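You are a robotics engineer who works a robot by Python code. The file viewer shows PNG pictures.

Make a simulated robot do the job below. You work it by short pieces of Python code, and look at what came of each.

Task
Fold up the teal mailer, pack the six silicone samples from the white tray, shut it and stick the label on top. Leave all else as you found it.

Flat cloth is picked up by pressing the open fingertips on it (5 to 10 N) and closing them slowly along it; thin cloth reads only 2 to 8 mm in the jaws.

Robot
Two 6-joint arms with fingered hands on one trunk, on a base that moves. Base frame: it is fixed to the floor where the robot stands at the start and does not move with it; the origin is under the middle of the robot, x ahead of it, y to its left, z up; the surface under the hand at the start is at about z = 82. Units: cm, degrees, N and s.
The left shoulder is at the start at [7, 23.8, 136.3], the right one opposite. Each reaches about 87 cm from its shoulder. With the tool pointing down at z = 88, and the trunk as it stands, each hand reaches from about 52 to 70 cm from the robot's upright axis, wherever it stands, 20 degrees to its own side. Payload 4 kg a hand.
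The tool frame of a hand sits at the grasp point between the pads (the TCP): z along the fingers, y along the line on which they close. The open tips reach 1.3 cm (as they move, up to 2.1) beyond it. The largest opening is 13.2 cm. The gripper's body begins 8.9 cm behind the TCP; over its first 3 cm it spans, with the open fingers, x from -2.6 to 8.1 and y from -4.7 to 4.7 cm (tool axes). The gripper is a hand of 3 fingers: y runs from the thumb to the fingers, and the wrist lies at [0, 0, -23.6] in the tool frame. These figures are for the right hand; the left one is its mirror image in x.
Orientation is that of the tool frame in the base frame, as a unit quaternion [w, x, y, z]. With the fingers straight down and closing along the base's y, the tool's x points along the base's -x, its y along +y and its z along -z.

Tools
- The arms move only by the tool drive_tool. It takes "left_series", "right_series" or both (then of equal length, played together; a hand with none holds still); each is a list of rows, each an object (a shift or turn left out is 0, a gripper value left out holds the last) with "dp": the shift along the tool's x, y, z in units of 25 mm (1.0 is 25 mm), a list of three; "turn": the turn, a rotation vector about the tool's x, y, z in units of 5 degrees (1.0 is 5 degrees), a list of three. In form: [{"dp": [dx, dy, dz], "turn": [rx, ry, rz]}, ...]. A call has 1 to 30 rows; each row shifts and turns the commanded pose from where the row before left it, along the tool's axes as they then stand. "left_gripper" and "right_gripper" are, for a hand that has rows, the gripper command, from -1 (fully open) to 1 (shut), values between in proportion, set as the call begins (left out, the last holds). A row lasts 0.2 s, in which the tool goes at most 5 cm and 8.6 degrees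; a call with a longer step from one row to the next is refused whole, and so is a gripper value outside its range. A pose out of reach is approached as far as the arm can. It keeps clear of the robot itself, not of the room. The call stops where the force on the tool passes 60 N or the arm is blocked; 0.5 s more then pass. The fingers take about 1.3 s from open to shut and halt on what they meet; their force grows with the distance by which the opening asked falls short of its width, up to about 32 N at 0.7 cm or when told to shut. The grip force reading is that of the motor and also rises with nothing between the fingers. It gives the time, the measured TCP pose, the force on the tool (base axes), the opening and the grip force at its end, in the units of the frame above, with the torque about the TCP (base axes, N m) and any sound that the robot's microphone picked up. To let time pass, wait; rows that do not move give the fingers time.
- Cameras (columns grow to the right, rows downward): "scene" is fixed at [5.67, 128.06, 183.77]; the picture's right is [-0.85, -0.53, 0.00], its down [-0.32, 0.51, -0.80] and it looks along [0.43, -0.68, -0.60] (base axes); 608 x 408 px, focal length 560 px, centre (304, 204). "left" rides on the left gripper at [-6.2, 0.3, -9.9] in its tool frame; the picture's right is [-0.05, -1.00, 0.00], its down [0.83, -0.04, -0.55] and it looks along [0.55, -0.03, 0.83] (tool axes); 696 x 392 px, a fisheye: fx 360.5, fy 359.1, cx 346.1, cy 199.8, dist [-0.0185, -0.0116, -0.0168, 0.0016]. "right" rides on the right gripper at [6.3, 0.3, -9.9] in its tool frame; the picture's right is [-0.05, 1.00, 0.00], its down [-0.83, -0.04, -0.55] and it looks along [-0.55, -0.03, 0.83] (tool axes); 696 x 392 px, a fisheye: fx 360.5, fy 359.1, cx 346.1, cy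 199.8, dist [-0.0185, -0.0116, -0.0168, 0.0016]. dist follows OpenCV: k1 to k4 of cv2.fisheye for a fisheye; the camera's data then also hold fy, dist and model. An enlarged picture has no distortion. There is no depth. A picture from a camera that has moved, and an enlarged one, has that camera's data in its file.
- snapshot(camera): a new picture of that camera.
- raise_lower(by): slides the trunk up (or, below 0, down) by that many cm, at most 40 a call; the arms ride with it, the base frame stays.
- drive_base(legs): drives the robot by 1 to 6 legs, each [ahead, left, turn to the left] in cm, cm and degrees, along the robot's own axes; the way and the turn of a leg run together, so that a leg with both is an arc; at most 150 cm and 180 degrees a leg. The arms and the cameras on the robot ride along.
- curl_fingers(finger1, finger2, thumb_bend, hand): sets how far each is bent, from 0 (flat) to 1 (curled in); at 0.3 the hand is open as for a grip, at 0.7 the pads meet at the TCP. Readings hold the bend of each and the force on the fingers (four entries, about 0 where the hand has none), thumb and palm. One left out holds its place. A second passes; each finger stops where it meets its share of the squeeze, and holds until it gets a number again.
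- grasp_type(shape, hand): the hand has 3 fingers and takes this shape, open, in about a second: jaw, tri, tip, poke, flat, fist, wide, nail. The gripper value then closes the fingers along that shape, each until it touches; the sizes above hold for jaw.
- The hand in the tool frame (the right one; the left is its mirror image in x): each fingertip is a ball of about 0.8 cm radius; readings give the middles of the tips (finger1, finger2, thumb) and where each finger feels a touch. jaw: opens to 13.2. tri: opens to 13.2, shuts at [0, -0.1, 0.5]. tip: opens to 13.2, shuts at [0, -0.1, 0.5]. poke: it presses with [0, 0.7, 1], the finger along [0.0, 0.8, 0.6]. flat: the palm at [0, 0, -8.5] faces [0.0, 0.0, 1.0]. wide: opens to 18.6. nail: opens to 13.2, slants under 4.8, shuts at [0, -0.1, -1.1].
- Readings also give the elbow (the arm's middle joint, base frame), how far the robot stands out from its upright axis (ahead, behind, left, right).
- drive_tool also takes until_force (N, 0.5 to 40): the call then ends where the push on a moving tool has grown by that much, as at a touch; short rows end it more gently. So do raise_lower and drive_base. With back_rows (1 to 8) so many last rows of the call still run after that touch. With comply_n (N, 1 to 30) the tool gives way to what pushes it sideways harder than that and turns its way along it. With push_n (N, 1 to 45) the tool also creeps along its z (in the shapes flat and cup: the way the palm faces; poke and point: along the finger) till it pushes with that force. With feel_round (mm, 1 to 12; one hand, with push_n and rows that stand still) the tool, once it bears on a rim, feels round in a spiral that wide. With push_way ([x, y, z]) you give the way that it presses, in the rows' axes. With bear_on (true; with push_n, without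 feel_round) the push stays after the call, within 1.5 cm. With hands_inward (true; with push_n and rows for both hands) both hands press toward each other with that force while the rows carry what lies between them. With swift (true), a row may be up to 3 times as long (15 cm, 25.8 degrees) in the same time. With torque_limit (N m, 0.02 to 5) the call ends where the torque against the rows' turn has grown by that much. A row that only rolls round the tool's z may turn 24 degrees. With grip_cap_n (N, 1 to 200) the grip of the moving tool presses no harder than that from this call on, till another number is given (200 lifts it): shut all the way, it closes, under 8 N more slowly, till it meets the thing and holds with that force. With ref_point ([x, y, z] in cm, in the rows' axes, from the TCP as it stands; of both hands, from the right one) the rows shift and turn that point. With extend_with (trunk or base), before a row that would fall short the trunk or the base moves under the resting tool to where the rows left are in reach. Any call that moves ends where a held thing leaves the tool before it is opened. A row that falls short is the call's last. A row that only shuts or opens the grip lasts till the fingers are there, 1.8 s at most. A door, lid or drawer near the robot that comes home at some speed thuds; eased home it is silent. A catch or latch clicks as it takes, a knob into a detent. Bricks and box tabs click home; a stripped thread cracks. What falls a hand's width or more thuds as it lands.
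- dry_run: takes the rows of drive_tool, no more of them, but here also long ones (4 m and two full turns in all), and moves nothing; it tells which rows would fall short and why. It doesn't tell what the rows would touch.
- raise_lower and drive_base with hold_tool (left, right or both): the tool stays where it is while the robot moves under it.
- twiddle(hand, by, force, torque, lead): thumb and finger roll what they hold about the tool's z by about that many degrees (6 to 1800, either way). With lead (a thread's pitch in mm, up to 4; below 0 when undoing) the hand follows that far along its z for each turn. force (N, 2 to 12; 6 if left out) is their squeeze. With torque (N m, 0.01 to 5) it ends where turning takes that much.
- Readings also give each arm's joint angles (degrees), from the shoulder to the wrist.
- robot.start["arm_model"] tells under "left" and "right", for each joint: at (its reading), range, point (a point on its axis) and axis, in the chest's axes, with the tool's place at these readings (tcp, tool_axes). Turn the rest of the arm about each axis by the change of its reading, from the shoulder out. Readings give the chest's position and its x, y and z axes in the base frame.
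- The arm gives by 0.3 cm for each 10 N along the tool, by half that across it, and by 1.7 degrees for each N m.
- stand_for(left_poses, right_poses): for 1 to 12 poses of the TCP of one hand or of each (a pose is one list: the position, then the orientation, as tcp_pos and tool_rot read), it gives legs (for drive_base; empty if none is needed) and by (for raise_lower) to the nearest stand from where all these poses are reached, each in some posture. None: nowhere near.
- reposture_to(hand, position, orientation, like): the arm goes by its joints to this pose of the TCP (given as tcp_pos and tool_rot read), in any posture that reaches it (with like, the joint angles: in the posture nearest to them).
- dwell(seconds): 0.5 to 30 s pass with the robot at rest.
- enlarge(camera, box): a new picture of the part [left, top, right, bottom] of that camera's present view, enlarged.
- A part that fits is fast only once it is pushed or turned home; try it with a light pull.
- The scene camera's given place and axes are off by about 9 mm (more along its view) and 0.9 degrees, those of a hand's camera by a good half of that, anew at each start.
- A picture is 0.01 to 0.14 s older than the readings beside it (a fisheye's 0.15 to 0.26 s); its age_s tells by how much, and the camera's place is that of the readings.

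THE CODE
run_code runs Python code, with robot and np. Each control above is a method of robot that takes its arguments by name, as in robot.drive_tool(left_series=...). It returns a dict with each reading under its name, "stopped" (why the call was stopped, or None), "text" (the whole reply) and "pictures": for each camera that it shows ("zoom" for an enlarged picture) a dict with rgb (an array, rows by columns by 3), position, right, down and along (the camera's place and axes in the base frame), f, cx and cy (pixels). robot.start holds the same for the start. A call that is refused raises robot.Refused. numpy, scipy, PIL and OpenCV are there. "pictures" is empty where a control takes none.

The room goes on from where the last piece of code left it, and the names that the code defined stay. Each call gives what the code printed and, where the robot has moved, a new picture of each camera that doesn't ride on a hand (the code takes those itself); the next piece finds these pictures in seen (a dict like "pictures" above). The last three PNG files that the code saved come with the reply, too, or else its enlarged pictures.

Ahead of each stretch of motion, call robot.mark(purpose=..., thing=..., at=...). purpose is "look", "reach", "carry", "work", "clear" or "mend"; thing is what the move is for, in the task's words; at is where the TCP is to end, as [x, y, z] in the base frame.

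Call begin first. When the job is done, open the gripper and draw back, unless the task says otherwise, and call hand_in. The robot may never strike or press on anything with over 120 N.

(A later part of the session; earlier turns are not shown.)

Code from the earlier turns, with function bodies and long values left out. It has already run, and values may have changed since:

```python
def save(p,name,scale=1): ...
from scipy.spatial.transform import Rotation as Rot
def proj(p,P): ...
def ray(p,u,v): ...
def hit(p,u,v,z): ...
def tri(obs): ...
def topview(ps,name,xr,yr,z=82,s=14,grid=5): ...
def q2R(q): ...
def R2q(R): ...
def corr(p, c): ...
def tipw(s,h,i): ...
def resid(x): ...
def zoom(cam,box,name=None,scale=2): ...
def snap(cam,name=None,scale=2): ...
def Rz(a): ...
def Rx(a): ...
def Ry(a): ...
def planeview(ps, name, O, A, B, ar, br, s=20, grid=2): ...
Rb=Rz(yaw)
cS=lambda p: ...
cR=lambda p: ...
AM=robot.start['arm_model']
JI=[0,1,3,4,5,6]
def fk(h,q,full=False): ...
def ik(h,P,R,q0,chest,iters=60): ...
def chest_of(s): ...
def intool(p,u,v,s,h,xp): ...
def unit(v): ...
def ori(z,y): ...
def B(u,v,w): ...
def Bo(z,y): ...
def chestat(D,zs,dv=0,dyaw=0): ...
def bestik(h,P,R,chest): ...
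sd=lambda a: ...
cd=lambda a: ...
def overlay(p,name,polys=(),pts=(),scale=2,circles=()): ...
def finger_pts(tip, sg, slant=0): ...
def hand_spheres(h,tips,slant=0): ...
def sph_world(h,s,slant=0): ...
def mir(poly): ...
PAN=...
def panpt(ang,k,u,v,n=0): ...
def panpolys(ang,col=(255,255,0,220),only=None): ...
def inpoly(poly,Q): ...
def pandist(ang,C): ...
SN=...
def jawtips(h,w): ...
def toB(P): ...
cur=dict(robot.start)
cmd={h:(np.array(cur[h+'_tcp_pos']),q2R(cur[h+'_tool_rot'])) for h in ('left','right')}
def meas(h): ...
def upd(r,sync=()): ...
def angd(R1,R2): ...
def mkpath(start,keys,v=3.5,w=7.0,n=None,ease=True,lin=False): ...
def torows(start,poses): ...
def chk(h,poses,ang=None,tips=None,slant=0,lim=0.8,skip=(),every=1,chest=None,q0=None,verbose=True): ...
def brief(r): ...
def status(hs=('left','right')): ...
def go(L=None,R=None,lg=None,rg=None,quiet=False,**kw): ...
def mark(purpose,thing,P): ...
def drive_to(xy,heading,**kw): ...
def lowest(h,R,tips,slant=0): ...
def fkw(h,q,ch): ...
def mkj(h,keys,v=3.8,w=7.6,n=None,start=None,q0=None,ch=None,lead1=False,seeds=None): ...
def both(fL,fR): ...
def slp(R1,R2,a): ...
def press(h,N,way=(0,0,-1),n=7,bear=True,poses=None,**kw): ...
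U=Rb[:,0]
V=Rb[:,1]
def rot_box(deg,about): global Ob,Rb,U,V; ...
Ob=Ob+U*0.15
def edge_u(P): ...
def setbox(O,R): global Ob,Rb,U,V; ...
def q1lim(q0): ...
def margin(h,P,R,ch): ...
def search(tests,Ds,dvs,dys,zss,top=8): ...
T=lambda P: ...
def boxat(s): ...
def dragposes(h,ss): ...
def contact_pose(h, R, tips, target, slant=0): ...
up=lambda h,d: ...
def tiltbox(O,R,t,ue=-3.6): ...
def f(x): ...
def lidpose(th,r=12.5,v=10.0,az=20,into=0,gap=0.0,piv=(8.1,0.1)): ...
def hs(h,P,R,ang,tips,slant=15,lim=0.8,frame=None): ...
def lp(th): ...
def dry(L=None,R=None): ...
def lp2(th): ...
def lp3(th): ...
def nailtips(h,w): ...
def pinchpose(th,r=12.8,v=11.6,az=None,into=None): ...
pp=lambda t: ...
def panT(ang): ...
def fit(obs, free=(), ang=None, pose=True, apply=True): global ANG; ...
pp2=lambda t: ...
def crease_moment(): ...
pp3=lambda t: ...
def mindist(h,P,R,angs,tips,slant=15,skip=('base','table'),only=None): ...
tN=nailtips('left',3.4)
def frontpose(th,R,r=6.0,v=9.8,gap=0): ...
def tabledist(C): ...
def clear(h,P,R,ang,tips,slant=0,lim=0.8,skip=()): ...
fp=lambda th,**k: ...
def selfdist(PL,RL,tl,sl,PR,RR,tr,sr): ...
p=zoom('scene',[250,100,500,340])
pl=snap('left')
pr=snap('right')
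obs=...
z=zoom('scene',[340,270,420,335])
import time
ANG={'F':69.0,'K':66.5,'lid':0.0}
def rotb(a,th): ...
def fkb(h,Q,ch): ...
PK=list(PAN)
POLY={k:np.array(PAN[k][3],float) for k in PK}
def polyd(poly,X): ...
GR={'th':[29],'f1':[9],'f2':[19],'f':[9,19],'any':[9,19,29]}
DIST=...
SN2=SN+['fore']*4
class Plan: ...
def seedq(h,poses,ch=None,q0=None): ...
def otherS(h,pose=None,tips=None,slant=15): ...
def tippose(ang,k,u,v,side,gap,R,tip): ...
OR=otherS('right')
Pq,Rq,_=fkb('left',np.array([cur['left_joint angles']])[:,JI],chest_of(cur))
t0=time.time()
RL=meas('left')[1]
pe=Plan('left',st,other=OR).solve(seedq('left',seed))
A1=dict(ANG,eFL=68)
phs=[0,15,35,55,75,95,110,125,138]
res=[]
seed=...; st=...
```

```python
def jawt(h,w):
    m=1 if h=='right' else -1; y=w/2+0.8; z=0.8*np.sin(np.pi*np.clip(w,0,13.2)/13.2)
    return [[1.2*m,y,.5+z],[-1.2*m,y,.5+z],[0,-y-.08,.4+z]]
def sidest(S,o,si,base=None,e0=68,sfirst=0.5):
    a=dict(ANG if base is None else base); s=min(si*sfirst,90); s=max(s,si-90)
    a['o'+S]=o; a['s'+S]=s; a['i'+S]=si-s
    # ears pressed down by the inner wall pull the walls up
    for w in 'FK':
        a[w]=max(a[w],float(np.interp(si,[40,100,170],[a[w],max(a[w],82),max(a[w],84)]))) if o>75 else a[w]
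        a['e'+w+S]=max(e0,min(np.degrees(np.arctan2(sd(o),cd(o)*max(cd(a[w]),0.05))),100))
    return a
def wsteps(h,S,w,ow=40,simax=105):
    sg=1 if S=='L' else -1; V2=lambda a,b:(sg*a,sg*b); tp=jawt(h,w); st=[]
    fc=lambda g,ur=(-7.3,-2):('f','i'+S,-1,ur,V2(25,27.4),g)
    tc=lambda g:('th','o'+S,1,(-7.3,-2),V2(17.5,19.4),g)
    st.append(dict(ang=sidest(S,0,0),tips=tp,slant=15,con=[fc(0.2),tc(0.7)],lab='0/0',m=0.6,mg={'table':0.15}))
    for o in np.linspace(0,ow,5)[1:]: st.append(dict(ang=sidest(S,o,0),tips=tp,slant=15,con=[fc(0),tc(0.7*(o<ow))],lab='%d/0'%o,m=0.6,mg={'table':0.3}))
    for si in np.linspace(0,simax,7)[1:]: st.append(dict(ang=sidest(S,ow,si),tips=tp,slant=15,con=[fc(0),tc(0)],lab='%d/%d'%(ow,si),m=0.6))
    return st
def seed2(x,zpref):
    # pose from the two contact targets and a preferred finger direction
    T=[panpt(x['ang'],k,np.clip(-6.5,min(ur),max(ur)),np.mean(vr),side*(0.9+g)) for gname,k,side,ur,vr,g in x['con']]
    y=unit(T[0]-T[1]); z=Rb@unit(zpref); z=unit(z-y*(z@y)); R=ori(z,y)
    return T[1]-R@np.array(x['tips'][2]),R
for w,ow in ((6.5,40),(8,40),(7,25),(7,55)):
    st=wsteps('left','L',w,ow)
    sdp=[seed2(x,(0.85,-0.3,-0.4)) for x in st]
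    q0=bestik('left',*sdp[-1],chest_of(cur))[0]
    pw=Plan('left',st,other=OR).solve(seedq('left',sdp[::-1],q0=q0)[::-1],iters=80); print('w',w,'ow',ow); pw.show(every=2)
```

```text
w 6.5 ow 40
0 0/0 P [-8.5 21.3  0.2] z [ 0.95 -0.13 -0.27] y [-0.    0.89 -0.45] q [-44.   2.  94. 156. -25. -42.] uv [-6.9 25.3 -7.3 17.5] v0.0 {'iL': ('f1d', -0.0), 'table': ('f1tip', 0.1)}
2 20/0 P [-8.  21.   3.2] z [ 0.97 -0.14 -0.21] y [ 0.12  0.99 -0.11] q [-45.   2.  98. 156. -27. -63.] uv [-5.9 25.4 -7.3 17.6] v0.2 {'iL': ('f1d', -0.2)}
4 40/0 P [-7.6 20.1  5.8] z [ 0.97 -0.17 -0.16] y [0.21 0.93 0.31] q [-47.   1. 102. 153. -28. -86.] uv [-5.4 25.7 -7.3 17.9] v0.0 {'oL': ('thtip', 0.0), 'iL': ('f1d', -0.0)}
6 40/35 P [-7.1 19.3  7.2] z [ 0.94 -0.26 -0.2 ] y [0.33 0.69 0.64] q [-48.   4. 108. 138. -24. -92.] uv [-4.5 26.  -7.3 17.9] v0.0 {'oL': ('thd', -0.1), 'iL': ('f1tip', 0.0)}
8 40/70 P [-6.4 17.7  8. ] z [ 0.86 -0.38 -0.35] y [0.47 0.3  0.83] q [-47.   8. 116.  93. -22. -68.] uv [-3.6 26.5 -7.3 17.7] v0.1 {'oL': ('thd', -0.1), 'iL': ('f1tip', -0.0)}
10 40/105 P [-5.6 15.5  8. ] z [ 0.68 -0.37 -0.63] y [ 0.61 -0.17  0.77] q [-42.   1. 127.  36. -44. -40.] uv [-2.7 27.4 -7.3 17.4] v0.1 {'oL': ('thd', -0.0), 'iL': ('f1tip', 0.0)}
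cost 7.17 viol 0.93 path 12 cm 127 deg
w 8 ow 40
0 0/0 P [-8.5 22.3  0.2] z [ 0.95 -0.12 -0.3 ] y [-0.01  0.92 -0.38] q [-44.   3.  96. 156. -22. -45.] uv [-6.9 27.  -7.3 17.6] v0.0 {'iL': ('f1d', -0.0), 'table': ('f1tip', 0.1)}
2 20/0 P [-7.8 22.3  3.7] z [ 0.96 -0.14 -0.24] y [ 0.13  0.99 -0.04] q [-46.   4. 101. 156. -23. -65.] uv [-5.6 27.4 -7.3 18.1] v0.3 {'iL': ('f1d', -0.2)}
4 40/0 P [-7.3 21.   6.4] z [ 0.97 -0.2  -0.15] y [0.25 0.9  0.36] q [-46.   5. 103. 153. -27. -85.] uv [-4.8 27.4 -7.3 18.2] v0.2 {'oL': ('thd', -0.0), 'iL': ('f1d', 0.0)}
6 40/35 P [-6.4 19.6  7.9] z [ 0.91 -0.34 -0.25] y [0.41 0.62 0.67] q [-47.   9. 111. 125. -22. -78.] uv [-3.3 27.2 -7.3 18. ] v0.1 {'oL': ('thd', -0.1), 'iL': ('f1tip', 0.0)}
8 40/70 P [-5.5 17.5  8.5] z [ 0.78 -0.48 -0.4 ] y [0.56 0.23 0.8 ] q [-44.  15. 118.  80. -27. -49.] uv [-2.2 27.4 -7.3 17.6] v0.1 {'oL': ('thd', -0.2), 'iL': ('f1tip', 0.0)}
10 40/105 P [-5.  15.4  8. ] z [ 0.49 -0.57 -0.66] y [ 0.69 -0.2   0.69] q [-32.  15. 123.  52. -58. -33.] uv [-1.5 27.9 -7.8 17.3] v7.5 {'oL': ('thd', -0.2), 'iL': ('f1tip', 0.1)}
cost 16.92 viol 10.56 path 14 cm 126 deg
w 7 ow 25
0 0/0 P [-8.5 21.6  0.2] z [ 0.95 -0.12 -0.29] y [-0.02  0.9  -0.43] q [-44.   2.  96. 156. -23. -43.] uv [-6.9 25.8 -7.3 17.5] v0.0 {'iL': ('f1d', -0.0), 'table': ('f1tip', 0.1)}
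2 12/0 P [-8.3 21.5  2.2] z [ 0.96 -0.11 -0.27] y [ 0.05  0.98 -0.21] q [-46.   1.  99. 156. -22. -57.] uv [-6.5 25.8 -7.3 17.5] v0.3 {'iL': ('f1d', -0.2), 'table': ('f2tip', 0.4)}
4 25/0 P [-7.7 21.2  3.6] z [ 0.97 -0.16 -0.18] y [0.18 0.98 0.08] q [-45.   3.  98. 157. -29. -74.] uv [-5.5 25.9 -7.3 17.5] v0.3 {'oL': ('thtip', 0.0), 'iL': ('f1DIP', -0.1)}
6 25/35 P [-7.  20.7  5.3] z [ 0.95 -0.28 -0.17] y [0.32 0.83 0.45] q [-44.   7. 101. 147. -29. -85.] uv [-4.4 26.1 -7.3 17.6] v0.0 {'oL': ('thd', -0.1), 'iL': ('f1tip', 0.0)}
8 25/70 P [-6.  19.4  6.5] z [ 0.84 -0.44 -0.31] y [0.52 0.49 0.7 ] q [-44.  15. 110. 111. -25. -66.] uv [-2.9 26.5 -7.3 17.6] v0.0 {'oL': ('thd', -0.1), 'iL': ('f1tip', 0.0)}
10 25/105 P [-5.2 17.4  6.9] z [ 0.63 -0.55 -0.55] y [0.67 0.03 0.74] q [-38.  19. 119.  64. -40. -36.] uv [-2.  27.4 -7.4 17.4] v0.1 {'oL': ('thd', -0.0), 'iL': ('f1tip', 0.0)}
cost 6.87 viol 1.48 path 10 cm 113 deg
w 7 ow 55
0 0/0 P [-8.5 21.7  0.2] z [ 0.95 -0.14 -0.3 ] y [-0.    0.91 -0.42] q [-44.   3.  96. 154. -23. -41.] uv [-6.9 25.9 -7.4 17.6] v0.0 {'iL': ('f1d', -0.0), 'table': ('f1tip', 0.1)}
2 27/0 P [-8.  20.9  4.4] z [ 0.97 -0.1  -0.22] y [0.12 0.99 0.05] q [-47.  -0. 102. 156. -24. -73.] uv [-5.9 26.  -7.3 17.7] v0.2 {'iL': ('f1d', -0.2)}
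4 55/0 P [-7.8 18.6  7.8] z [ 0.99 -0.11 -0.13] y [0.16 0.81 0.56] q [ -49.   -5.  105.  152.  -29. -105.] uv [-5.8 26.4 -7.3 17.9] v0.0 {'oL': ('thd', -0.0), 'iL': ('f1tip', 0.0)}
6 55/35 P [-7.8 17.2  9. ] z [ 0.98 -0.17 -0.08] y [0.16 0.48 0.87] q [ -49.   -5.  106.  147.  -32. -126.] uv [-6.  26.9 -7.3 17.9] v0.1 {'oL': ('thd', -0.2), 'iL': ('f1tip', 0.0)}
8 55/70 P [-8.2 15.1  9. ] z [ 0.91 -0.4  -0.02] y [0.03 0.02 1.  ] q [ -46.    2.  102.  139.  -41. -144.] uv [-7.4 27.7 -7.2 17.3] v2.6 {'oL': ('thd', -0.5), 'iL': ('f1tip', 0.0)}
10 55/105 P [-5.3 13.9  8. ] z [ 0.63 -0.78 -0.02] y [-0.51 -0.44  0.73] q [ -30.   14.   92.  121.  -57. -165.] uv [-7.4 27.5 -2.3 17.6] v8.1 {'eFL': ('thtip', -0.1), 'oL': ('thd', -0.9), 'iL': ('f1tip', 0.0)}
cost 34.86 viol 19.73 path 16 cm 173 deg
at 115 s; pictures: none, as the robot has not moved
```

```python
def rollsteps(h,S,w=6.5,ow=40,simax=90,ws=(6.5,6.5,5.0,3.2,1.6,0.7)):
    sg=1 if S=='L' else -1; V2=lambda a,b:(sg*a,sg*b); tp=jawt(h,w); st=wsteps(h,S,w,ow,simax)
    fc=lambda ur=(-7.0,0),vr=(24,27.3):('f','i'+S,-1,ur,V2(*vr),0)
    a=sidest(S,ow,simax)
    def thumb(u,v,n):
        T=panpt(a,'o'+S,u,sg*v,n)
        return lambda P,R,C:[3*np.linalg.norm(C[29]-T),0]
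    for u,v,n in ((-9.6,18,1.1),(-9.8,18,-0.2),(-9.4,18,-1.6),(-7.6,18,-1.5)):
        st.append(dict(ang=a,tips=tp,slant=15,con=[fc(),('th','o'+S,1,(u-0.2,u+0.2),V2(17,19),n-0.9)],lab='sw',m=0.5,md=0.0,allow=[('th','o'+S,0.35),('th','s'+S,0.35)]))
    tc=lambda ur=(-7.2,0),vr=(15.5,19.2):('th','o'+S,-1,ur,V2(*vr),0)
    for o,si in ((ow+3,simax-2),(55,80),(67,74),(78,74),(86,82),(88,96)):
        st.append(dict(ang=sidest(S,o,si),tips=tp,slant=15,con=[fc(),tc()],lab='%d/%d'%(o,si),m=0.6,slip=0.3))
    for (o,si),ww in zip(((89,110),(89,124),(89,138),(90,152),(90,166),(90,179)),ws):
        st.append(dict(ang=sidest(S,o,si),tips=jawt(h,ww),slant=15,con=[fc((-5,2),(23,27)),tc((-5,2),(14.5,18.5))],lab='%d/%d'%(o,si),m=0.6,slip=0.3))
    return st
def seed3(x,zpref):
    T=[panpt(x['ang'],k,np.clip(-5,min(ur),max(ur)),np.mean(vr),side*(0.9+g)) for gname,k,side,ur,vr,g in x['con']]
    y=unit(T[0]-T[1]); z=Rb@unit(zpref); z=unit(z-y*(z@y)); R=ori(z,y)
    return (T[0]+T[1])/2-R[:,2]*1.0,R
st=rollsteps('left','L')
zp=[(0.85,-0.3,-0.4)]*15+[unit(np.array((0.8,-0.4,-0.4))*(1-a)+np.array((0.3,-0.4,-0.9))*a) for a in np.linspace(0,1,len(st)-15)]
sdp=[seed3(x,z) for x,z in zip(st,zp)]
q0=bestik('left',*sdp[10],chest_of(cur))[0]
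Q0=np.vstack([seedq('left',sdp[:11][::-1],q0=q0)[::-1],seedq('left',sdp[11:],q0=q0)])
pw=Plan('left',st,other=OR).solve(Q0,iters=120); pw.show()
```

```text
0 0/0 P [-8.6 21.5  0.7] z [ 0.74 -0.21 -0.64] y [-0.1   0.9  -0.42] q [-46.   7. 115.  37. -24.  83.] uv [-7.3 25.3 -7.3 17.5] v0.2 {'iL': ('f1d', -0.2)}
1 10/0 P [-8.2 21.3  2.1] z [ 0.84 -0.22 -0.5 ] y [ 0.09  0.96 -0.28] q [-47.   7. 111.  75. -14.  32.] uv [-6.1 25.1 -7.6 17.5] v9.7 {'iL': ('f1d', -0.6), 'table': ('f1tip', 0.5)}
2 20/0 P [-7.9 20.9  3.2] z [ 0.93 -0.2  -0.3 ] y [ 0.17  0.98 -0.12] q [-47.   4. 104. 139. -19. -45.] uv [-5.6 25.1 -7.5 17.5] v2.3 {'iL': ('f1DIP', -0.3)}
3 30/0 P [-7.8 20.6  4.6] z [ 0.97 -0.15 -0.19] y [0.17 0.98 0.07] q [-46.   1. 101. 154. -27. -71.] uv [-5.6 25.5 -7.3 17.8] v0.1 {'iL': ('f1d', -0.1)}
4 40/0 P [-7.7 20.1  5.8] z [ 0.98 -0.13 -0.16] y [0.17 0.93 0.31] q [-47.  -1. 102. 156. -28. -89.] uv [-5.6 25.8 -7.2 17.9] v0.0 {'oL': ('thtip', 0.0), 'iL': ('f1d', -0.0)}
5 40/15 P [-7.6 20.   6.7] z [ 0.98 -0.11 -0.16] y [0.17 0.85 0.49] q [ -48.   -2.  104.  155.  -26. -100.] uv [-5.5 26.2 -7.1 18.1] v0.0 {'oL': ('thtip', -0.0), 'iL': ('f1tip', -0.0)}
6 40/30 P [-7.5 19.5  7.4] z [ 0.98 -0.12 -0.16] y [0.2  0.74 0.65] q [ -49.   -3.  106.  152.  -26. -109.] uv [-5.3 26.4 -7.1 18.2] v0.0 {'oL': ('thd', -0.0), 'iL': ('f1tip', -0.0)}
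7 40/45 P [-7.3 18.9  7.9] z [ 0.97 -0.17 -0.17] y [0.24 0.58 0.78] q [ -49.   -2.  108.  145.  -24. -113.] uv [-5.1 26.7 -7.1 18.1] v0.0 {'oL': ('thd', -0.1), 'iL': ('f1tip', -0.0)}
8 40/60 P [-7.1 18.1  8.3] z [ 0.95 -0.24 -0.21] y [0.29 0.39 0.87] q [ -49.    0.  111.  132.  -23. -110.] uv [-4.9 27.  -7.2 18. ] v0.1 {'oL': ('thd', -0.2), 'iL': ('f1tip', -0.0)}
9 40/75 P [-6.9 17.2  8.4] z [ 0.91 -0.31 -0.28] y [0.35 0.19 0.92] q [-49.   2. 114. 110. -21. -99.] uv [-4.6 27.3 -7.3 17.8] v0.2 {'oL': ('thd', -0.2), 'iL': ('f1tip', -0.0)}
10 40/90 P [-6.8 16.2  8.2] z [ 0.87 -0.33 -0.37] y [0.4  0.03 0.91] q [-49.   1. 118.  82. -22. -80.] uv [-4.4 27.5 -7.4 17.3] v0.7 {'oL': ('thd', -0.2), 'iL': ('f1tip', 0.1)}
11 sw P [-8.4 16.2  8.3] z [ 0.83 -0.35 -0.43] y [0.47 0.03 0.88] q [-51.   2. 122.  71. -24. -67.] uv [-5.7 27.4 -9.3 17.4] v0.2 {'iL': ('f1tip', 0.0)}
12 sw P [-8.6 17.   7.6] z [ 0.82 -0.36 -0.45] y [ 0.47 -0.03  0.88] q [-51.   6. 121.  72. -23. -68.] uv [-6.1 26.4 -9.6 17.8] v0.0 {'oL': ('thtip', 0.5), 'iL': ('f1tip', 0.0)}
13 sw P [-8.4 18.   6.9] z [ 0.82 -0.39 -0.43] y [ 0.42 -0.11  0.9 ] q [-50.  10. 118.  81. -22. -80.] uv [-6.1 25.5 -9.2 18.3] v0.0 {'iL': ('f1tip', -0.0)}
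14 sw P [-7.5 17.9  7.2] z [ 0.82 -0.42 -0.38] y [ 0.33 -0.18  0.93] q [-48.  11. 116.  92. -23. -94.] uv [-5.6 26.  -7.8 18.6] v0.0 {'iL': ('f1tip', -0.0)}
15 43/88 P [-6.6 17.3  8.1] z [ 0.82 -0.46 -0.33] y [ 0.23 -0.26  0.94] q [ -46.   12.  115.   98.  -25. -105.] uv [-5.2 26.9 -6.6 18.9] v0.0 {'oL': ('thtip', 0.0), 'sL': ('thd', 0.5), 'iL': ('f1tip', -0.0)}
16 55/80 P [-6.3 16.1  9. ] z [ 0.81 -0.5  -0.31] y [ 0.14 -0.34  0.93] q [ -45.   11.  116.   97.  -28. -111.] uv [-5.4 26.8 -5.9 18.7] v0.0 {'oL': ('thtip', 0.0), 'iL': ('f1tip', -0.0)}
17 67/74 P [-6.  14.6  9.5] z [ 0.78 -0.53 -0.32] y [ 0.07 -0.44  0.89] q [ -44.    9.  117.   88.  -31. -111.] uv [-5.4 26.7 -5.3 18.5] v0.0 {'oL': ('thtip', 0.0), 'iL': ('f1tip', -0.0)}
18 78/74 P [-5.6 13.   9.3] z [ 0.74 -0.55 -0.38] y [ 0.01 -0.55  0.83] q [ -43.    6.  119.   75.  -36. -108.] uv [-5.4 26.3 -4.8 18. ] v0.0 {'oL': ('thtip', 0.0), 'iL': ('f1tip', -0.0)}
19 86/82 P [-5.2 11.7  8.5] z [ 0.69 -0.55 -0.46] y [-0.03 -0.67  0.75] q [ -40.    2.  120.   61.  -42. -106.] uv [-5.3 25.9 -4.3 17.2] v0.1 {'eFL': ('thtip', 0.5), 'oL': ('thtip', 0.0), 'iL': ('f1tip', 0.0)}
20 88/96 P [-4.8 11.2  7.5] z [ 0.64 -0.54 -0.55] y [-0.08 -0.75  0.65] q [ -38.   -1.  121.   50.  -49. -105.] uv [-5.2 25.9 -3.7 16.4] v0.3 {'eFL': ('thtip', 0.3), 'oL': ('thtip', 0.0), 'iL': ('f1tip', 0.0)}
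21 89/110 P [-4.3 10.8  6.4] z [ 0.58 -0.53 -0.62] y [-0.13 -0.81  0.57] q [ -35.   -3.  121.   42.  -55. -107.] uv [-5.  26.2 -3.1 15.6] v0.5 {'eFL': ('thtip', 0.3), 'oL': ('thtip', 0.0), 'iL': ('f1tip', -0.0)}
22 89/124 P [-4.  10.6  5.1] z [ 0.54 -0.51 -0.67] y [-0.18 -0.85  0.5 ] q [ -32.   -5.  119.   36.  -59. -110.] uv [-5.  26.8 -2.6 14.5] v0.5 {'eFL': ('thtip', 0.3), 'oL': ('thtip', 0.0), 'iL': ('f1tip', 0.0)}
23 89/138 P [-3.8 11.2  4.7] z [ 0.52 -0.49 -0.7 ] y [-0.21 -0.87  0.45] q [ -31.   -5.  119.   34.  -61. -111.] uv [-4.8 26.1 -2.5 14.7] v0.5 {'eFL': ('thtip', 0.3), 'oL': ('thtip', 0.0), 'iL': ('f1tip', 0.0)}
24 90/152 P [-3.7 11.7  5.3] z [ 0.55 -0.46 -0.7 ] y [-0.24 -0.88  0.4 ] q [ -32.   -5.  121.   33.  -59. -113.] uv [-4.5 24.6 -2.6 15.9] v0.7 {'eFL': ('thtip', 0.3), 'oL': ('thtip', 0.1), 'iL': ('f1tip', 0.0)}
25 90/166 P [-4.1 12.2  6.4] z [ 0.64 -0.44 -0.63] y [-0.29 -0.9   0.33] q [ -37.   -5.  123.   37.  -50. -122.] uv [-4.6 22.8 -3.2 17.7] v4.4 {'F': ('f1m', 0.4), 'eFL': ('thtip', 0.1), 'oL': ('thtip', -0.1), 'sL': ('f1m', -0.0), 'iL': ('f1DIP', -0.3)}
26 90/179 P [-5.5 12.3  6. ] z [ 0.78 -0.41 -0.47] y [-0.36 -0.91  0.2 ] q [ -43.   -5.  117.   59.  -33. -152.] uv [-5.4 22.7 -4.6 17.7] v30.9 {'F': ('f1m', -0.9), 'eFL': ('f1DIP', -0.2), 'oL': ('thtip', -0.3), 'sL': ('f2DIP', -0.5), 'iL': ('f1d', -0.6)}
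cost 72.85 viol 51.62 path 32 cm 246 deg
at 115 s; pictures: none, as the robot has not moved
```

```python
def nsteps(h,S,w=4.4,ow=40,simax=90,ws=(4.4,4.4,4.4,3.2,1.9,0.75),base=None):
    sg=1 if S=='L' else -1; V2=lambda a,b:(sg*a,sg*b); tp=nailtips(h,w); st=[]; sst=lambda o,si:sidest(S,o,si,base)
    fc=lambda ur=(-7.0,0),vr=(24,27.3),g=0:('f','i'+S,-1,ur,V2(*vr),g)
    ti=lambda g:('th','o'+S,1,(-7.2,-2),V2(17.5,19.6),g)
    add=lambda a,con,lab,tips=tp,**k: st.append(dict(ang=a,tips=tips,slant=62,con=con,lab=lab,**{'m':0.6,**k}))
    add(sst(0,0),[fc(g=0.2),ti(0.7)],'0/0',mg={'table':0.15})
    for o in np.linspace(0,ow,5)[1:]: add(sst(o,0),[fc(),ti(0.6*(o<ow))],'%d/0'%o,mg={'table':0.3})
    for si in np.linspace(0,simax,7)[1:]: add(sst(ow,si),[fc(),ti(0)],'%d/%d'%(ow,si))
    a=sst(ow,simax)
    for u,n in ((-9.6,1.1),(-9.8,-0.2),(-9.4,-1.5),(-7.6,-1.4)):
        add(a,[fc(),('th','o'+S,1,(u-0.2,u+0.2),V2(17,19.4),n-0.9)],'sw',m=0.5,allow=[('th','o'+S,0.35),('th','s'+S,0.35)])
    tc=lambda ur=(-7.2,0),vr=(15.5,19.3):('th','o'+S,-1,ur,V2(*vr),0)
    for o,si in ((ow+3,simax-2),(55,80),(67,76),(78,76),(86,84),(88,98)): add(sst(o,si),[fc(),tc()],'%d/%d'%(o,si),slip=0.3,allow=[('th','eF'+S,-1),('th','eK'+S,-1)])
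    for (o,si),ww in zip(((89,112),(89,126),(89,140),(90,153),(90,166),(90,179)),ws):
        add(sst(o,si),[fc((-5,2),(24,27)),tc((-5,2),(14.5,18.5))],'%d/%d'%(o,si),tips=nailtips(h,ww),slip=0.3,allow=[('any','eF'+S,-1),('any','eK'+S,-1)]+([('f','o'+S,-1),('th','i'+S,-1)] if si>160 else []))
    return st
def seed3(x,zpref):
    T=[panpt(x['ang'],k,np.clip(-5.5,min(ur),max(ur)),np.mean(vr),side*(0.9+g)) for gname,k,side,ur,vr,g in x['con']]
    y=unit(T[0]-T[1]); z=Rb@unit(zpref); z=unit(z-y*(z@y)); R=ori(z,y)
    return (T[0]+T[1])/2-R[:,2]*x['tips'][0][2],R
for ow in (40,):
    st=nsteps('left','L',ow=ow)
    zp=[(0.65,-0.4,-0.6)]*15+[unit(np.array((0.65,-0.5,-0.55))*(1-a)+np.array((0.3,-0.5,-0.8))*a) for a in np.linspace(0,1,len(st)-15)]
    sdp=[seed3(x,z) for x,z in zip(st,zp)]
    q0=bestik('left',*sdp[10],chest_of(cur))[0]
    Q0=np.vstack([seedq('left',sdp[:11][::-1],q0=q0)[::-1],seedq('left',sdp[11:],q0=q0)])
    pw=Plan('left',st,other=OR).solve(Q0,iters=120); pw.show()
```

```text
0 0/0 P [-5.7 22.  -0.5] z [ 0.95 -0.09 -0.3 ] y [-0.11  0.8  -0.59] q [-40.   1.  94. 157. -20. -32.] uv [-6.7 25.2 -6.5 19.6] v0.4 {'iL': ('f1tip', 0.2), 'table': ('f1tip', -0.0)}
1 10/0 P [-4.4 23.1  1.2] z [ 0.84  0.12 -0.52] y [-0.34  0.88 -0.34] q [-42.  -8. 109. 164.   9. -56.] uv [-5.9 26.2 -4.4 20.6] v41.9 {'sL': ('thtip', 0.4), 'iL': ('f1tip', -0.0), 'table': ('f2tip', 0.2)}
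2 20/0 P [-2.6 23.1  3. ] z [ 0.84  0.12 -0.53] y [-0.24  0.95 -0.17] q [-40.  -9. 113. 170.  15. -75.] uv [-3.6 26.7 -2.8 20.9] v57.9 {'sL': ('thtip', 0.4), 'iL': ('f1tip', 0.0)}
3 30/0 P [-2.1 22.7  4.9] z [ 0.86  0.1  -0.51] y [-0.11  0.99  0.02] q [-41. -10. 115. 175.  15. -95.] uv [-2.8 27.  -2.8 21.2] v92.2 {'eFL': ('thPIP', 0.2), 'sL': ('thtip', 0.4), 'iL': ('f1tip', 0.0)}
4 40/0 P [-3.9 20.5  5.9] z [ 0.98 -0.03 -0.19] y [0.07 0.97 0.22] q [-43.  -5. 103. 156. -20. -86.] uv [-4.6 25.7 -5.3 19.8] v1.1 {'eFL': ('thDIP', 0.4), 'oL': ('thtip', -0.0), 'sL': ('thtip', 0.0), 'iL': ('f1tip', -0.0)}
5 40/15 P [-4.5 19.8  6.3] z [ 0.99 -0.1  -0.13] y [0.14 0.9  0.4 ] q [-43.  -3. 101. 155. -26. -95.] uv [-5.1 25.2 -6.1 19.2] v0.0 {'oL': ('thtip', 0.0), 'sL': ('thtip', 0.3), 'iL': ('f1tip', 0.0)}
6 40/30 P [-5.1 19.1  6.4] z [ 0.99 -0.1  -0.12] y [0.16 0.82 0.56] q [ -44.   -4.  101.  154.  -27. -105.] uv [-5.7 24.9 -6.8 18.7] v0.0 {'oL': ('thtip', 0.0), 'iL': ('f1tip', 0.0)}
7 40/45 P [-5.5 18.4  6.4] z [ 0.98 -0.11 -0.13] y [0.18 0.72 0.67] q [ -44.   -5.  102.  151.  -27. -111.] uv [-6.1 24.6 -7.2 18.2] v0.2 {'oL': ('thd', -0.2), 'iL': ('f1tip', 0.0)}
8 40/60 P [-5.5 17.7  6.4] z [ 0.98 -0.15 -0.16] y [0.22 0.62 0.75] q [ -45.   -5.  103.  145.  -26. -113.] uv [-6.  24.5 -7.3 17.7] v0.8 {'oL': ('thd', -0.3), 'iL': ('f1tip', 0.0)}
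9 40/75 P [-5.4 16.9  6.4] z [ 0.95 -0.23 -0.2 ] y [0.28 0.47 0.84] q [ -45.   -3.  105.  132.  -24. -109.] uv [-5.7 24.7 -7.4 17.5] v1.6 {'oL': ('thd', -0.5), 'iL': ('f1tip', 0.0)}
10 40/90 P [-5.3 16.1  6.4] z [ 0.91 -0.32 -0.28] y [0.37 0.27 0.89] q [-44.  -0. 109. 109. -23. -95.] uv [-5.4 25.2 -7.5 17.3] v2.6 {'oL': ('thd', -0.4), 'iL': ('f1tip', 0.1)}
11 sw P [-6.9 16.   6.7] z [ 0.84 -0.4  -0.38] y [0.46 0.15 0.87] q [-47.   4. 115.  86. -25. -74.] uv [-6.8 25.7 -9.3 18. ] v0.1 {'iL': ('f1tip', 0.0)}
12 sw P [-7.1 16.9  6.1] z [ 0.78 -0.44 -0.44] y [0.49 0.02 0.87] q [-46.  10. 116.  78. -27. -67.] uv [-7.  24.8 -9.6 18.7] v0.0 {'oL': ('thtip', 0.5), 'iL': ('f1tip', -0.0)}
13 sw P [-6.9 17.7  5.5] z [ 0.76 -0.49 -0.43] y [ 0.44 -0.1   0.89] q [-44.  14. 113.  86. -28. -78.] uv [-7.  24.  -9.1 19.1] v0.1 {'iL': ('f1tip', -0.0)}
14 sw P [-6.  17.5  5.9] z [ 0.76 -0.55 -0.35] y [ 0.32 -0.16  0.94] q [-41.  15. 109. 100. -31. -96.] uv [-6.6 24.4 -7.8 19.3] v0.0 {'iL': ('f1tip', -0.0)}
15 43/88 P [-5.1 16.8  6.8] z [ 0.75 -0.6  -0.28] y [ 0.19 -0.21  0.96] q [ -38.   16.  107.  106.  -35. -108.] uv [-6.2 25.  -6.6 19.3] v0.0 {'oL': ('thtip', 0.0), 'sL': ('thtip', 0.3), 'iL': ('f1tip', -0.0)}
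16 55/80 P [-4.8 15.5  7.8] z [ 0.71 -0.64 -0.29] y [ 0.1  -0.31  0.94] q [ -38.   15.  109.  100.  -38. -110.] uv [-6.2 24.9 -6.  19.3] v0.0 {'oL': ('thtip', 0.0), 'sL': ('thtip', 0.3), 'iL': ('f1tip', -0.0)}
17 67/76 P [-4.5 13.8  8.3] z [ 0.66 -0.66 -0.36] y [ 0.04 -0.44  0.9 ] q [ -36.   13.  113.   85.  -41. -104.] uv [-6.  24.8 -5.4 19.1] v0.0 {'oL': ('thtip', 0.0), 'sL': ('thtip', 0.4), 'iL': ('f1tip', -0.0)}
18 78/76 P [-4.1 12.2  8.2] z [ 0.59 -0.65 -0.47] y [ 0.01 -0.58  0.81] q [-34.  10. 117.  67. -49. -96.] uv [-5.7 24.6 -4.9 18.9] v0.0 {'oL': ('thtip', 0.0), 'iL': ('f1tip', -0.0)}
19 86/84 P [-3.8 11.   7.5] z [ 0.51 -0.62 -0.59] y [-0.04 -0.71  0.71] q [-31.   4. 119.  51. -60. -95.] uv [-5.5 24.3 -4.3 18.4] v0.0 {'oL': ('thtip', -0.0), 'iL': ('f1tip', 0.0)}
20 88/98 P [-3.4 10.5  6.7] z [ 0.43 -0.58 -0.69] y [-0.11 -0.79  0.6 ] q [-26.  -0. 120.  40. -70. -97.] uv [-5.2 24.2 -3.6 17.9] v0.0 {'eFL': ('thtip', 0.4), 'oL': ('thtip', -0.0), 'iL': ('f1tip', 0.0)}
21 89/112 P [-3.  10.3  5.8] z [ 0.35 -0.55 -0.75] y [-0.2  -0.83  0.52] q [ -22.   -4.  118.   33.  -77. -103.] uv [-5.  24.2 -2.8 17.4] v0.0 {'eFL': ('thtip', 0.3), 'oL': ('thtip', 0.0), 'iL': ('f1tip', 0.0)}
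22 89/126 P [-2.8 10.3  5. ] z [ 0.31 -0.53 -0.78] y [-0.28 -0.84  0.46] q [ -20.   -5.  116.   30.  -80. -108.] uv [-5.  24.3 -2.3 16.7] v0.0 {'eFL': ('thtip', 0.3), 'oL': ('thtip', -0.0), 'iL': ('f1tip', -0.0)}
23 89/140 P [-2.5 10.3  3.8] z [ 0.34 -0.53 -0.78] y [-0.33 -0.84  0.42] q [ -21.   -5.  115.   30.  -76. -113.] uv [-4.9 24.8 -1.9 15.7] v0.0 {'eFL': ('thtip', 0.3), 'oL': ('thtip', 0.0), 'iL': ('f1tip', 0.0)}
24 90/153 P [-2.1 10.7  4. ] z [ 0.44 -0.51 -0.74] y [-0.34 -0.86  0.39] q [ -24.   -5.  116.   31.  -68. -116.] uv [-4.3 24.3 -1.8 16.1] v0.0 {'eFL': ('thtip', 0.2), 'oL': ('thtip', 0.0), 'iL': ('f1tip', 0.0)}
25 90/166 P [-1.6 11.1  4.2] z [ 0.57 -0.54 -0.62] y [-0.39 -0.84  0.37] q [ -29.   -2.  114.   43.  -55. -125.] uv [-3.6 23.8 -1.6 16.5] v2.3 {'eFL': ('thtip', 0.0), 'oL': ('thtip', -0.2), 'iL': ('f1tip', -0.2)}
26 90/179 P [-3.4 11.4  3.9] z [ 0.31 -0.95 -0.08] y [-0.9  -0.32  0.29] q [-11.  12.  74. -76.  78. -10.] uv [-4.8 24.1 -2.6 15.9] v86.1 {'F': ('f1m', -0.3), 'eFL': ('f1d', -1.1), 'oL': ('f2DIP', -1.1), 'sL': ('f2m', 0.4), 'iL': ('f2tip', -0.6)}
cost 356.91 viol 287.34 path 35 cm 313 deg
at 115 s; pictures: none, as the robot has not moved
```

```python
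def earang(base,w,S,f,give=11):
    a=dict(base); a['e'+w+S]=f; a[w]=base[w]+give*cd(f); return a
NT=lambda h='left',w=3.35: dict(tips=nailtips(h,w),slant=62)
def fixpose(P): return (P[0],P[1],20,2.0)
phs=[8,25,45,65,85,103,120,133,143]
ur=(-12.2,-11.2); vr=(17.8,18.6)
st=[dict(ang=ANG,**NT(),pose=fixpose(meas('left')),m=0.0,lab='now'),dict(ang=ANG,**NT(),m=0.7,lab='free'),
    dict(ang=ANG,**NT(),con=[('th','eFL',-1,ur,vr,0.7)],lab='pre',md=0.6)]
st+=[dict(ang=earang(ANG,'F','L',f),**NT(),con=[('th','eFL',-1,ur,vr,0)],lab=f) for f in phs]
RL=meas('left')[1]
seed=[meas('left'),(meas('left')[0]+3.5*V-0.8*U,RL)]+[tippose(x['ang'],'eFL',-12,18,-1,x['con'][0][5],Rz(-0.3*x['ang'].get('eFL',0))@RL,tN[2]) for x in st[2:]]
pe=Plan('left',st,other=OR,wpos=0.1).solve(seedq('left',seed),iters=80); pe.show(lim=0.7)
```

```text
0 now P [-9.1  9.1  5.5] z [ 0.46 -0.62 -0.64] y [ 0.74 -0.13  0.66] q [-38.  -1. 122.  47. -61. -42.] uv [] v0.0 {'F': ('thtip', 0.6)}
1 free P [-9.3 13.4  4.7] z [ 0.44 -0.62 -0.65] y [ 0.73 -0.17  0.66] q [-37.  12. 120.  55. -57. -40.] uv [] v0.0 {}
2 pre P [-8.8 16.5  4.3] z [ 0.41 -0.63 -0.66] y [ 0.72 -0.21  0.66] q [-35.  21. 117.  62. -55. -40.] uv [-12.2  17.8] v0.0 {'eFL': ('thtip', 0.7)}
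3 8 P [-6.7 16.6  5. ] z [ 0.39 -0.65 -0.65] y [ 0.71 -0.24  0.66] q [-30.  21. 115.  64. -59. -41.] uv [-12.1  17.9] v0.0 {'eFL': ('thtip', 0.0)}
4 25 P [-5.2 16.2  5.4] z [ 0.34 -0.68 -0.65] y [ 0.69 -0.28  0.66] q [-26.  20. 113.  65. -64. -42.] uv [-12.1  17.9] v0.0 {'eFL': ('thtip', -0.0)}
5 45 P [-3.8 15.2  5.8] z [ 0.29 -0.71 -0.64] y [ 0.67 -0.33  0.66] q [-21.  18. 110.  64. -70. -44.] uv [-12.1  17.8] v0.0 {'eFL': ('thtip', 0.0)}
6 65 P [-2.9 13.7  6.2] z [ 0.23 -0.73 -0.64] y [ 0.65 -0.38  0.66] q [-16.  14. 108.  62. -77. -46.] uv [-12.   17.8] v0.0 {'eFL': ('thtip', -0.0)}
7 85 P [-2.6 11.8  6.6] z [ 0.16 -0.75 -0.64] y [ 0.62 -0.43  0.66] q [-13.  10. 106.  59. -83. -48.] uv [-12.   17.8] v0.0 {'eFL': ('thtip', 0.0)}
8 103 P [-2.8  9.9  6.8] z [ 0.1  -0.76 -0.64] y [ 0.59 -0.47  0.65] q [-11.   6. 105.  56. -89. -51.] uv [-11.9  17.8] v0.0 {'eFL': ('thtip', -0.0)}
9 120 P [-3.6  8.1  6.8] z [ 0.04 -0.77 -0.64] y [ 0.56 -0.52  0.65] q [-10.   3. 105.  53. -93. -54.] uv [-11.8  17.8] v0.0 {'eFL': ('thtip', 0.0)}
10 133 P [-4.4  6.9  6.6] z [-0.02 -0.76 -0.64] y [ 0.52 -0.56  0.65] q [ -9.  -0. 104.  50. -97. -57.] uv [-11.8  17.8] v0.0 {'eFL': ('thtip', 0.0)}
11 143 P [-5.2  6.   6.3] z [-0.07 -0.76 -0.65] y [ 0.49 -0.59  0.64] q [  -8.   -2.  103.   47. -100.  -59.] uv [-11.8  17.8] v0.0 {'eFL': ('thtip', 0.0)}
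cost 1.65 viol 0.02 path 23 cm 42 deg
at 115 s; pictures: none, as the robot has not moved
```

```python
cmd['left']=meas('left')
pa=mkpath(cmd['left'],pe.poses[1:],v=2.3,w=6)
print(len(pa)); assert dry(L=pa)
mark('work','front left ear of the teal mailer',pa[-1][0])
r=go(L=pa); status(('right',))
Ae=earang(ANG,'F','L',143)
p=zoom('scene',[280,160,500,340]); overlay(p,'a.png',panpolys(Ae),scale=2)
pl=snap('left'); overlay(pl,'b.png',panpolys(Ae),scale=2)
pr=snap('right'); overlay(pr,'c.png',panpolys(Ae),scale=2)
```

```text
12
t 118.4 stopped: None
left B [-5.15  6.1   6.66] err [0.02 0.08 0.32] 0.36 F [1.16 0.77 0.8 ] w 3.37 ff [0.1, 0.0, 0.0, 0.0, 0.8, 0.0] q [  -8.6   -2.3  103.7   47.6 -100.5  -59. ]
   | left_touch: [-, -, [-0.54, -4.91, -1.02]] | right_still pressing with: 27 | right_touch: [-, [-1.58, 1.57, 0.99], -] | left joints allow a turn about the tool's z of: [110.0, -230.0]
t 118.4 stopped: None
right B [ 2.29 -4.62  2.4 ] err [0.02 0.58 0.54] 1.28 F [ 1.54  1.36 27.  ] w 0.62 ff [0.1, 27.5, 0.0, 0.0, 0.0, 0.1] q [ -5.8  -1.4  95.6  44.1 -83.5  65.1]
   | left_touch: [-, -, [-0.54, -4.91, -1.02]] | right_still pressing with: 27 | right_touch: [-, [-1.58, 1.57, 0.99], -] | left joints allow a turn about the tool's z of: [110.0, -230.0]
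at 118 s; pictures: scene, a.png, b.png, c.png
```

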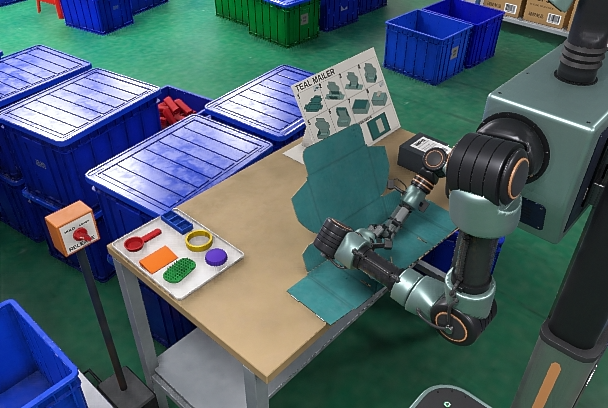

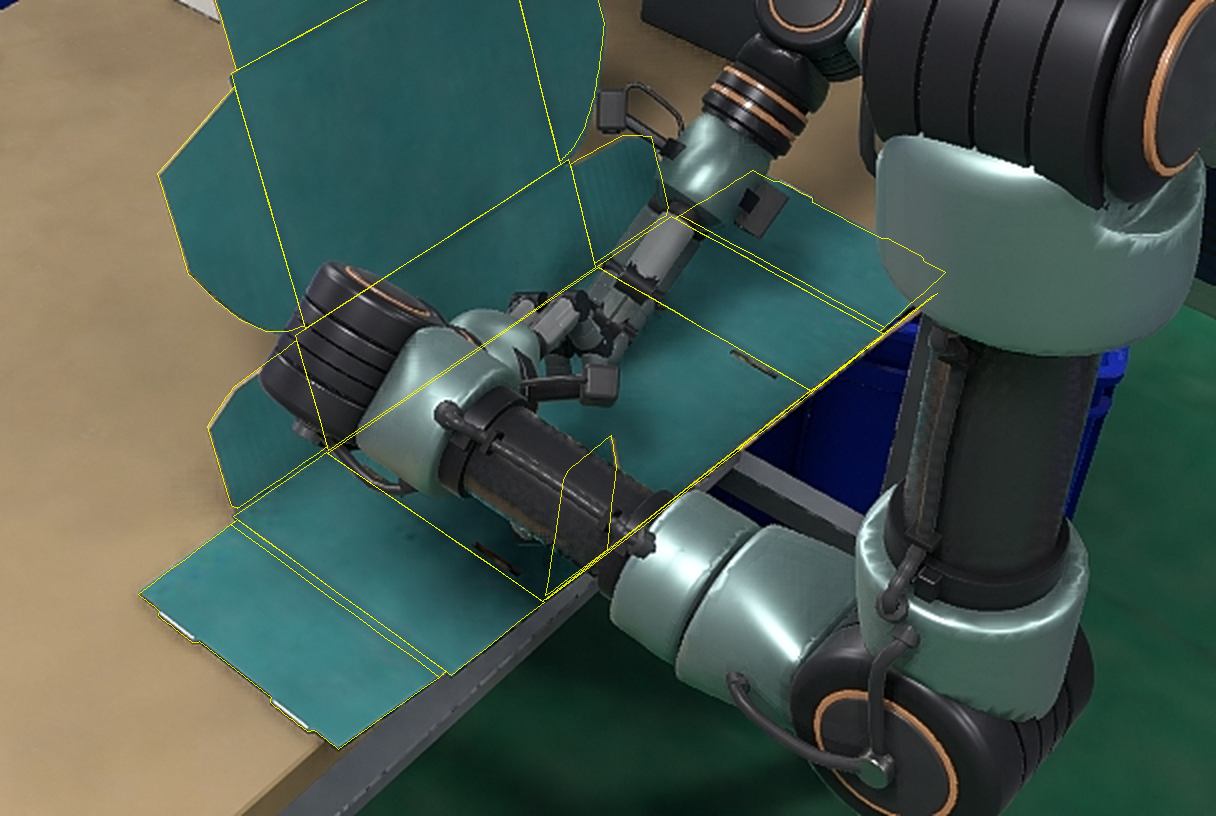

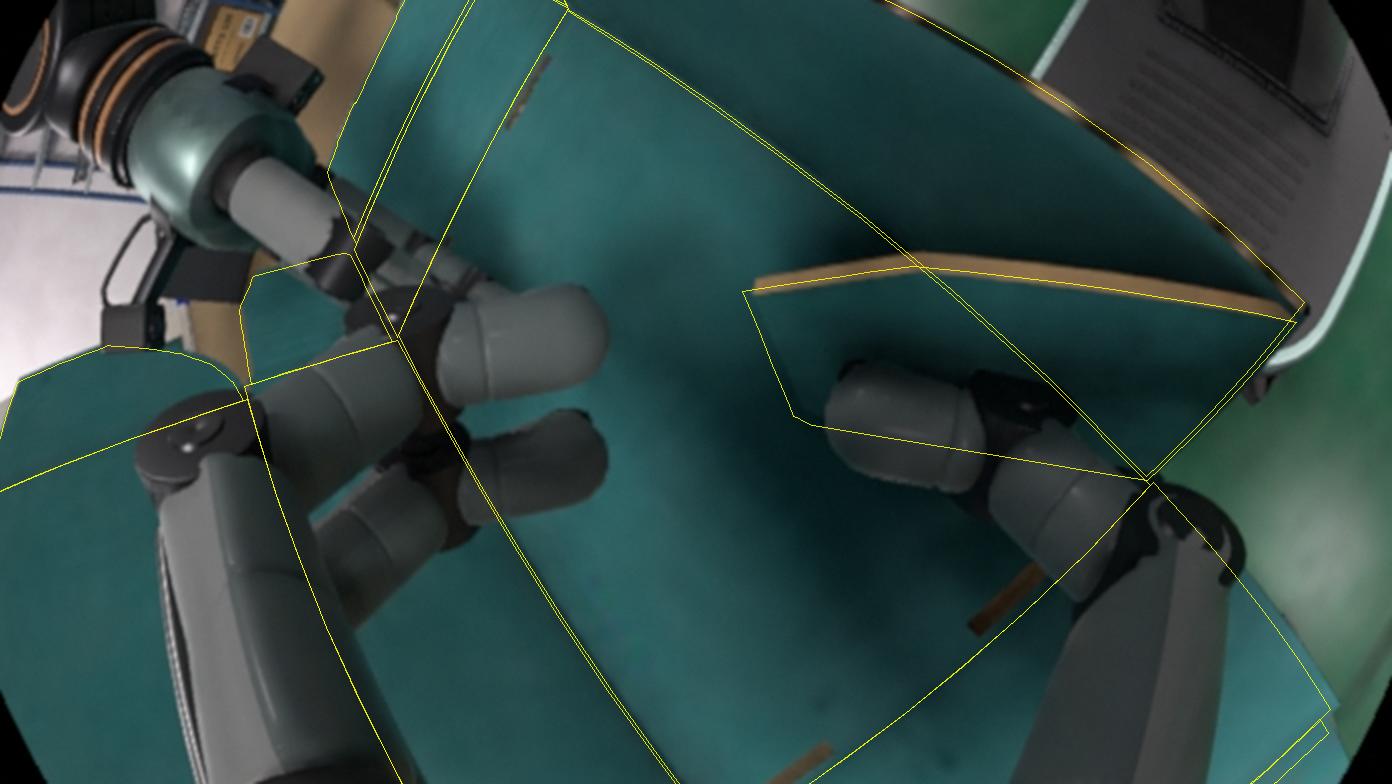

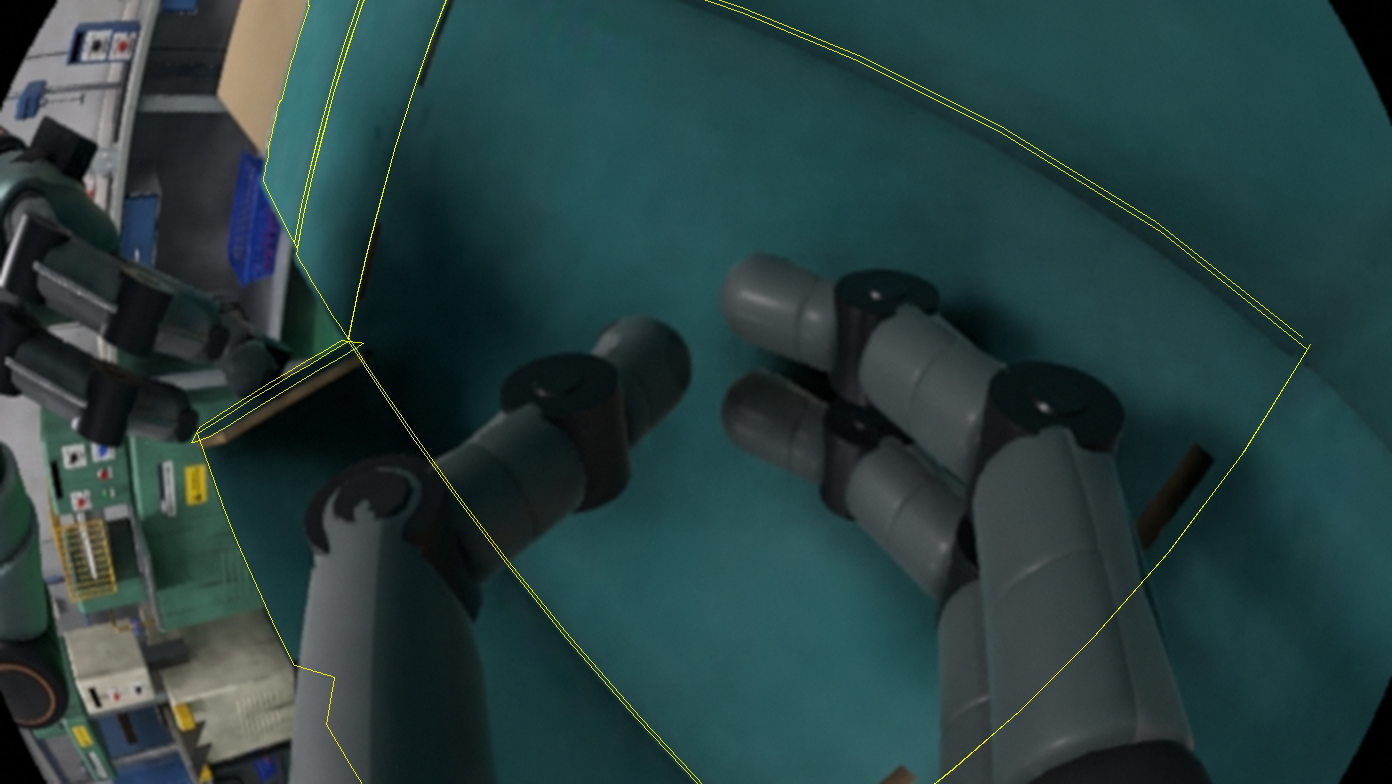

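```python
A1=dict(ANG,eFL=72)
ur=(11.2,12.4); vr=(17.6,18.6)
st=[dict(ang=Ae,**NT(),pose=fixpose(meas('left')),m=-1,lab='now'),
    dict(ang=earang(ANG,'F','L',125,7),**NT(),con=[('th','eFL',-1,(-13.5,-11),(18.5,19.6),0)],lab='rel',slip=0.1),
    dict(ang=earang(ANG,'F','L',105,4),**NT(),con=[('th','eFL',-1,(-14.0,-11),(20.6,21.2),0)],lab='rel',slip=0.0)]
st+=[dict(ang=dict(A1,eFL=e),**NT(),m=1.2,lab='free') for e in (85,72,72,72,72)]
st+=[dict(ang=A1,**NT(),con=[('f','eKL',-1,(11.2,13),(21.3,23),1.0)],lab='pre0',m=1.1),dict(ang=A1,**NT(),con=[('f','eKL',-1,ur,vr,0.8)],lab='pre',md=0.7,m=1.0,slip=0)]
phs=[8,25,45,65,85,103,120,133,143]
st+=[dict(ang=earang(A1,'K','L',f),**NT(),con=[('f','eKL',-1,ur,vr,0)],lab=f,m=0.9,md=0.15) for f in phs]
Rk1=Bo((0.45,-0.72,-0.52),(0.78,0.6,-0.15)); P0,R0=meas('left')
tail=[tippose(x['ang'],'eKL',12,np.mean(x['con'][0][4]),-1,x['con'][0][5],Rk1,tN[0]) for x in st[8:]]
via=[(B(-3.5,8.5,7),R0),(B(-1.2,10.5,7.5),R0)]+[(B(*x),slp(R0,Rk1,a)) for x,a in zip([(1,14,8),(3,18,7.5),(5.5,21,6.5),(8,23,5.5),(10,22,4.5)],(0.1,0.3,0.5,0.75,0.95))]
pk=Plan('left',st,other=OR,wpos=0.12).solve(seedq('left',[meas('left')]+via+tail),iters=100); pk.show(lim=1.0)
```

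```text
0 now P [-5.2  6.1  6.7] z [-0.07 -0.76 -0.65] y [ 0.49 -0.59  0.64] q [  -8.   -2.  103.   48. -101.  -59.] uv [] v0.0 {'eFL': ('thtip', 0.2)}
1 rel P [-2.5  7.   6.6] z [-0.04 -0.8  -0.6 ] y [ 0.61 -0.5   0.62] q [ -4.   1.  98.  54. -97. -51.] uv [-11.4  18.9] v0.0 {'eFL': ('thtip', 0.0)}
2 rel P [0.3 9.1 6.8] z [ 0.01 -0.82 -0.57] y [ 0.72 -0.39  0.57] q [ -1.   6.  93.  61. -93. -44.] uv [-11.   20.6] v0.0 {'eFL': ('thtip', 0.2)}
3 free P [ 2.7 12.2  6.7] z [ 0.06 -0.84 -0.54] y [ 0.82 -0.27  0.51] q [  2.  11.  87.  68. -89. -37.] uv [] v0.0 {}
4 free P [ 4.4 15.2  6.6] z [ 0.13 -0.85 -0.52] y [ 0.9  -0.12  0.42] q [  3.  15.  84.  74. -85. -30.] uv [] v0.0 {}
5 free P [ 5.9 17.8  6.2] z [ 0.2  -0.83 -0.51] y [0.95 0.04 0.31] q [  3.  18.  82.  78. -81. -21.] uv [] v0.0 {}
6 free P [ 7.5 19.8  5.5] z [ 0.28 -0.81 -0.53] y [0.96 0.21 0.18] q [  3.  19.  80.  78. -76. -11.] uv [] v0.0 {}
7 free P [ 9.  20.6  4.4] z [ 0.33 -0.77 -0.55] y [0.93 0.35 0.06] q [  4.  19.  78.  77. -73.  -1.] uv [] v0.0 {}
8 pre0 P [10.  19.5  3.1] z [ 0.36 -0.75 -0.56] y [ 0.89  0.46 -0.05] q [  4.  16.  77.  73. -70.   7.] uv [13.  21.3] v0.0 {}
9 pre P [ 9.8 16.5  3.2] z [ 0.38 -0.75 -0.55] y [ 0.84  0.52 -0.13] q [  2.  13.  80.  70. -68.  14.] uv [12.3 18.6] v0.0 {'eKL': ('f2tip', 0.8)}
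10 8 P [ 8.  15.8  4.7] z [ 0.4  -0.75 -0.53] y [ 0.81  0.56 -0.19] q [ -2.  13.  87.  71. -67.  22.] uv [12.1 18.3] v0.0 {'eKL': ('f2tip', 0.0)}
11 25 P [ 6.5 15.5  5.2] z [ 0.41 -0.76 -0.51] y [ 0.77  0.59 -0.25] q [ -6.  14.  90.  73. -66.  26.] uv [12.2 18.1] v0.0 {'eKL': ('f2tip', -0.0)}
12 45 P [ 4.7 14.7  5.5] z [ 0.42 -0.76 -0.49] y [ 0.74  0.6  -0.29] q [-10.  14.  94.  73. -64.  28.] uv [12.3 18. ] v0.0 {'eFL': ('thPIP', 0.9), 'eKL': ('f2tip', 0.0)}
13 65 P [ 3.4 13.4  5.6] z [ 0.44 -0.76 -0.48] y [ 0.73  0.61 -0.31] q [-13.  12.  97.  72. -63.  30.] uv [12.4 18. ] v0.0 {'eFL': ('thPIP', 0.9), 'eKL': ('f1tip', -0.0)}
14 85 P [ 2.8 11.6  5.7] z [ 0.45 -0.76 -0.48] y [ 0.74  0.61 -0.28] q [-14.   9.  99.  69. -62.  29.] uv [12.4 18. ] v0.0 {'eKL': ('f1tip', 0.0)}
15 103 P [2.9 9.9 5.8] z [ 0.46 -0.75 -0.49] y [ 0.75  0.62 -0.24] q [-15.   5. 101.  64. -63.  27.] uv [12.4 18. ] v0.0 {'eKL': ('f1tip', -0.0)}
16 120 P [3.5 8.2 5.8] z [ 0.46 -0.73 -0.5 ] y [ 0.76  0.61 -0.2 ] q [-14.   1. 101.  59. -64.  26.] uv [12.4 18.1] v0.0 {'eFL': ('palm', 1.0), 'eKL': ('f1tip', 0.0)}
17 133 P [4.2 7.  5.6] z [ 0.45 -0.73 -0.52] y [ 0.78  0.6  -0.18] q [-13.  -1. 100.  55. -65.  25.] uv [12.4 18.1] v0.0 {'eFL': ('palm', 1.0), 'eKL': ('f1tip', 0.0)}
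18 143 P [5.  6.3 5.3] z [ 0.44 -0.73 -0.52] y [ 0.8   0.59 -0.15] q [-11.  -3.  98.  54. -65.  23.] uv [12.4 18. ] v0.0 {'eFL': ('box', 1.0), 'eKL': ('f1tip', 0.0)}
cost 5.78 viol 0.03 path 42 cm 114 deg
at 118 s; pictures: none, as the robot has not moved
```

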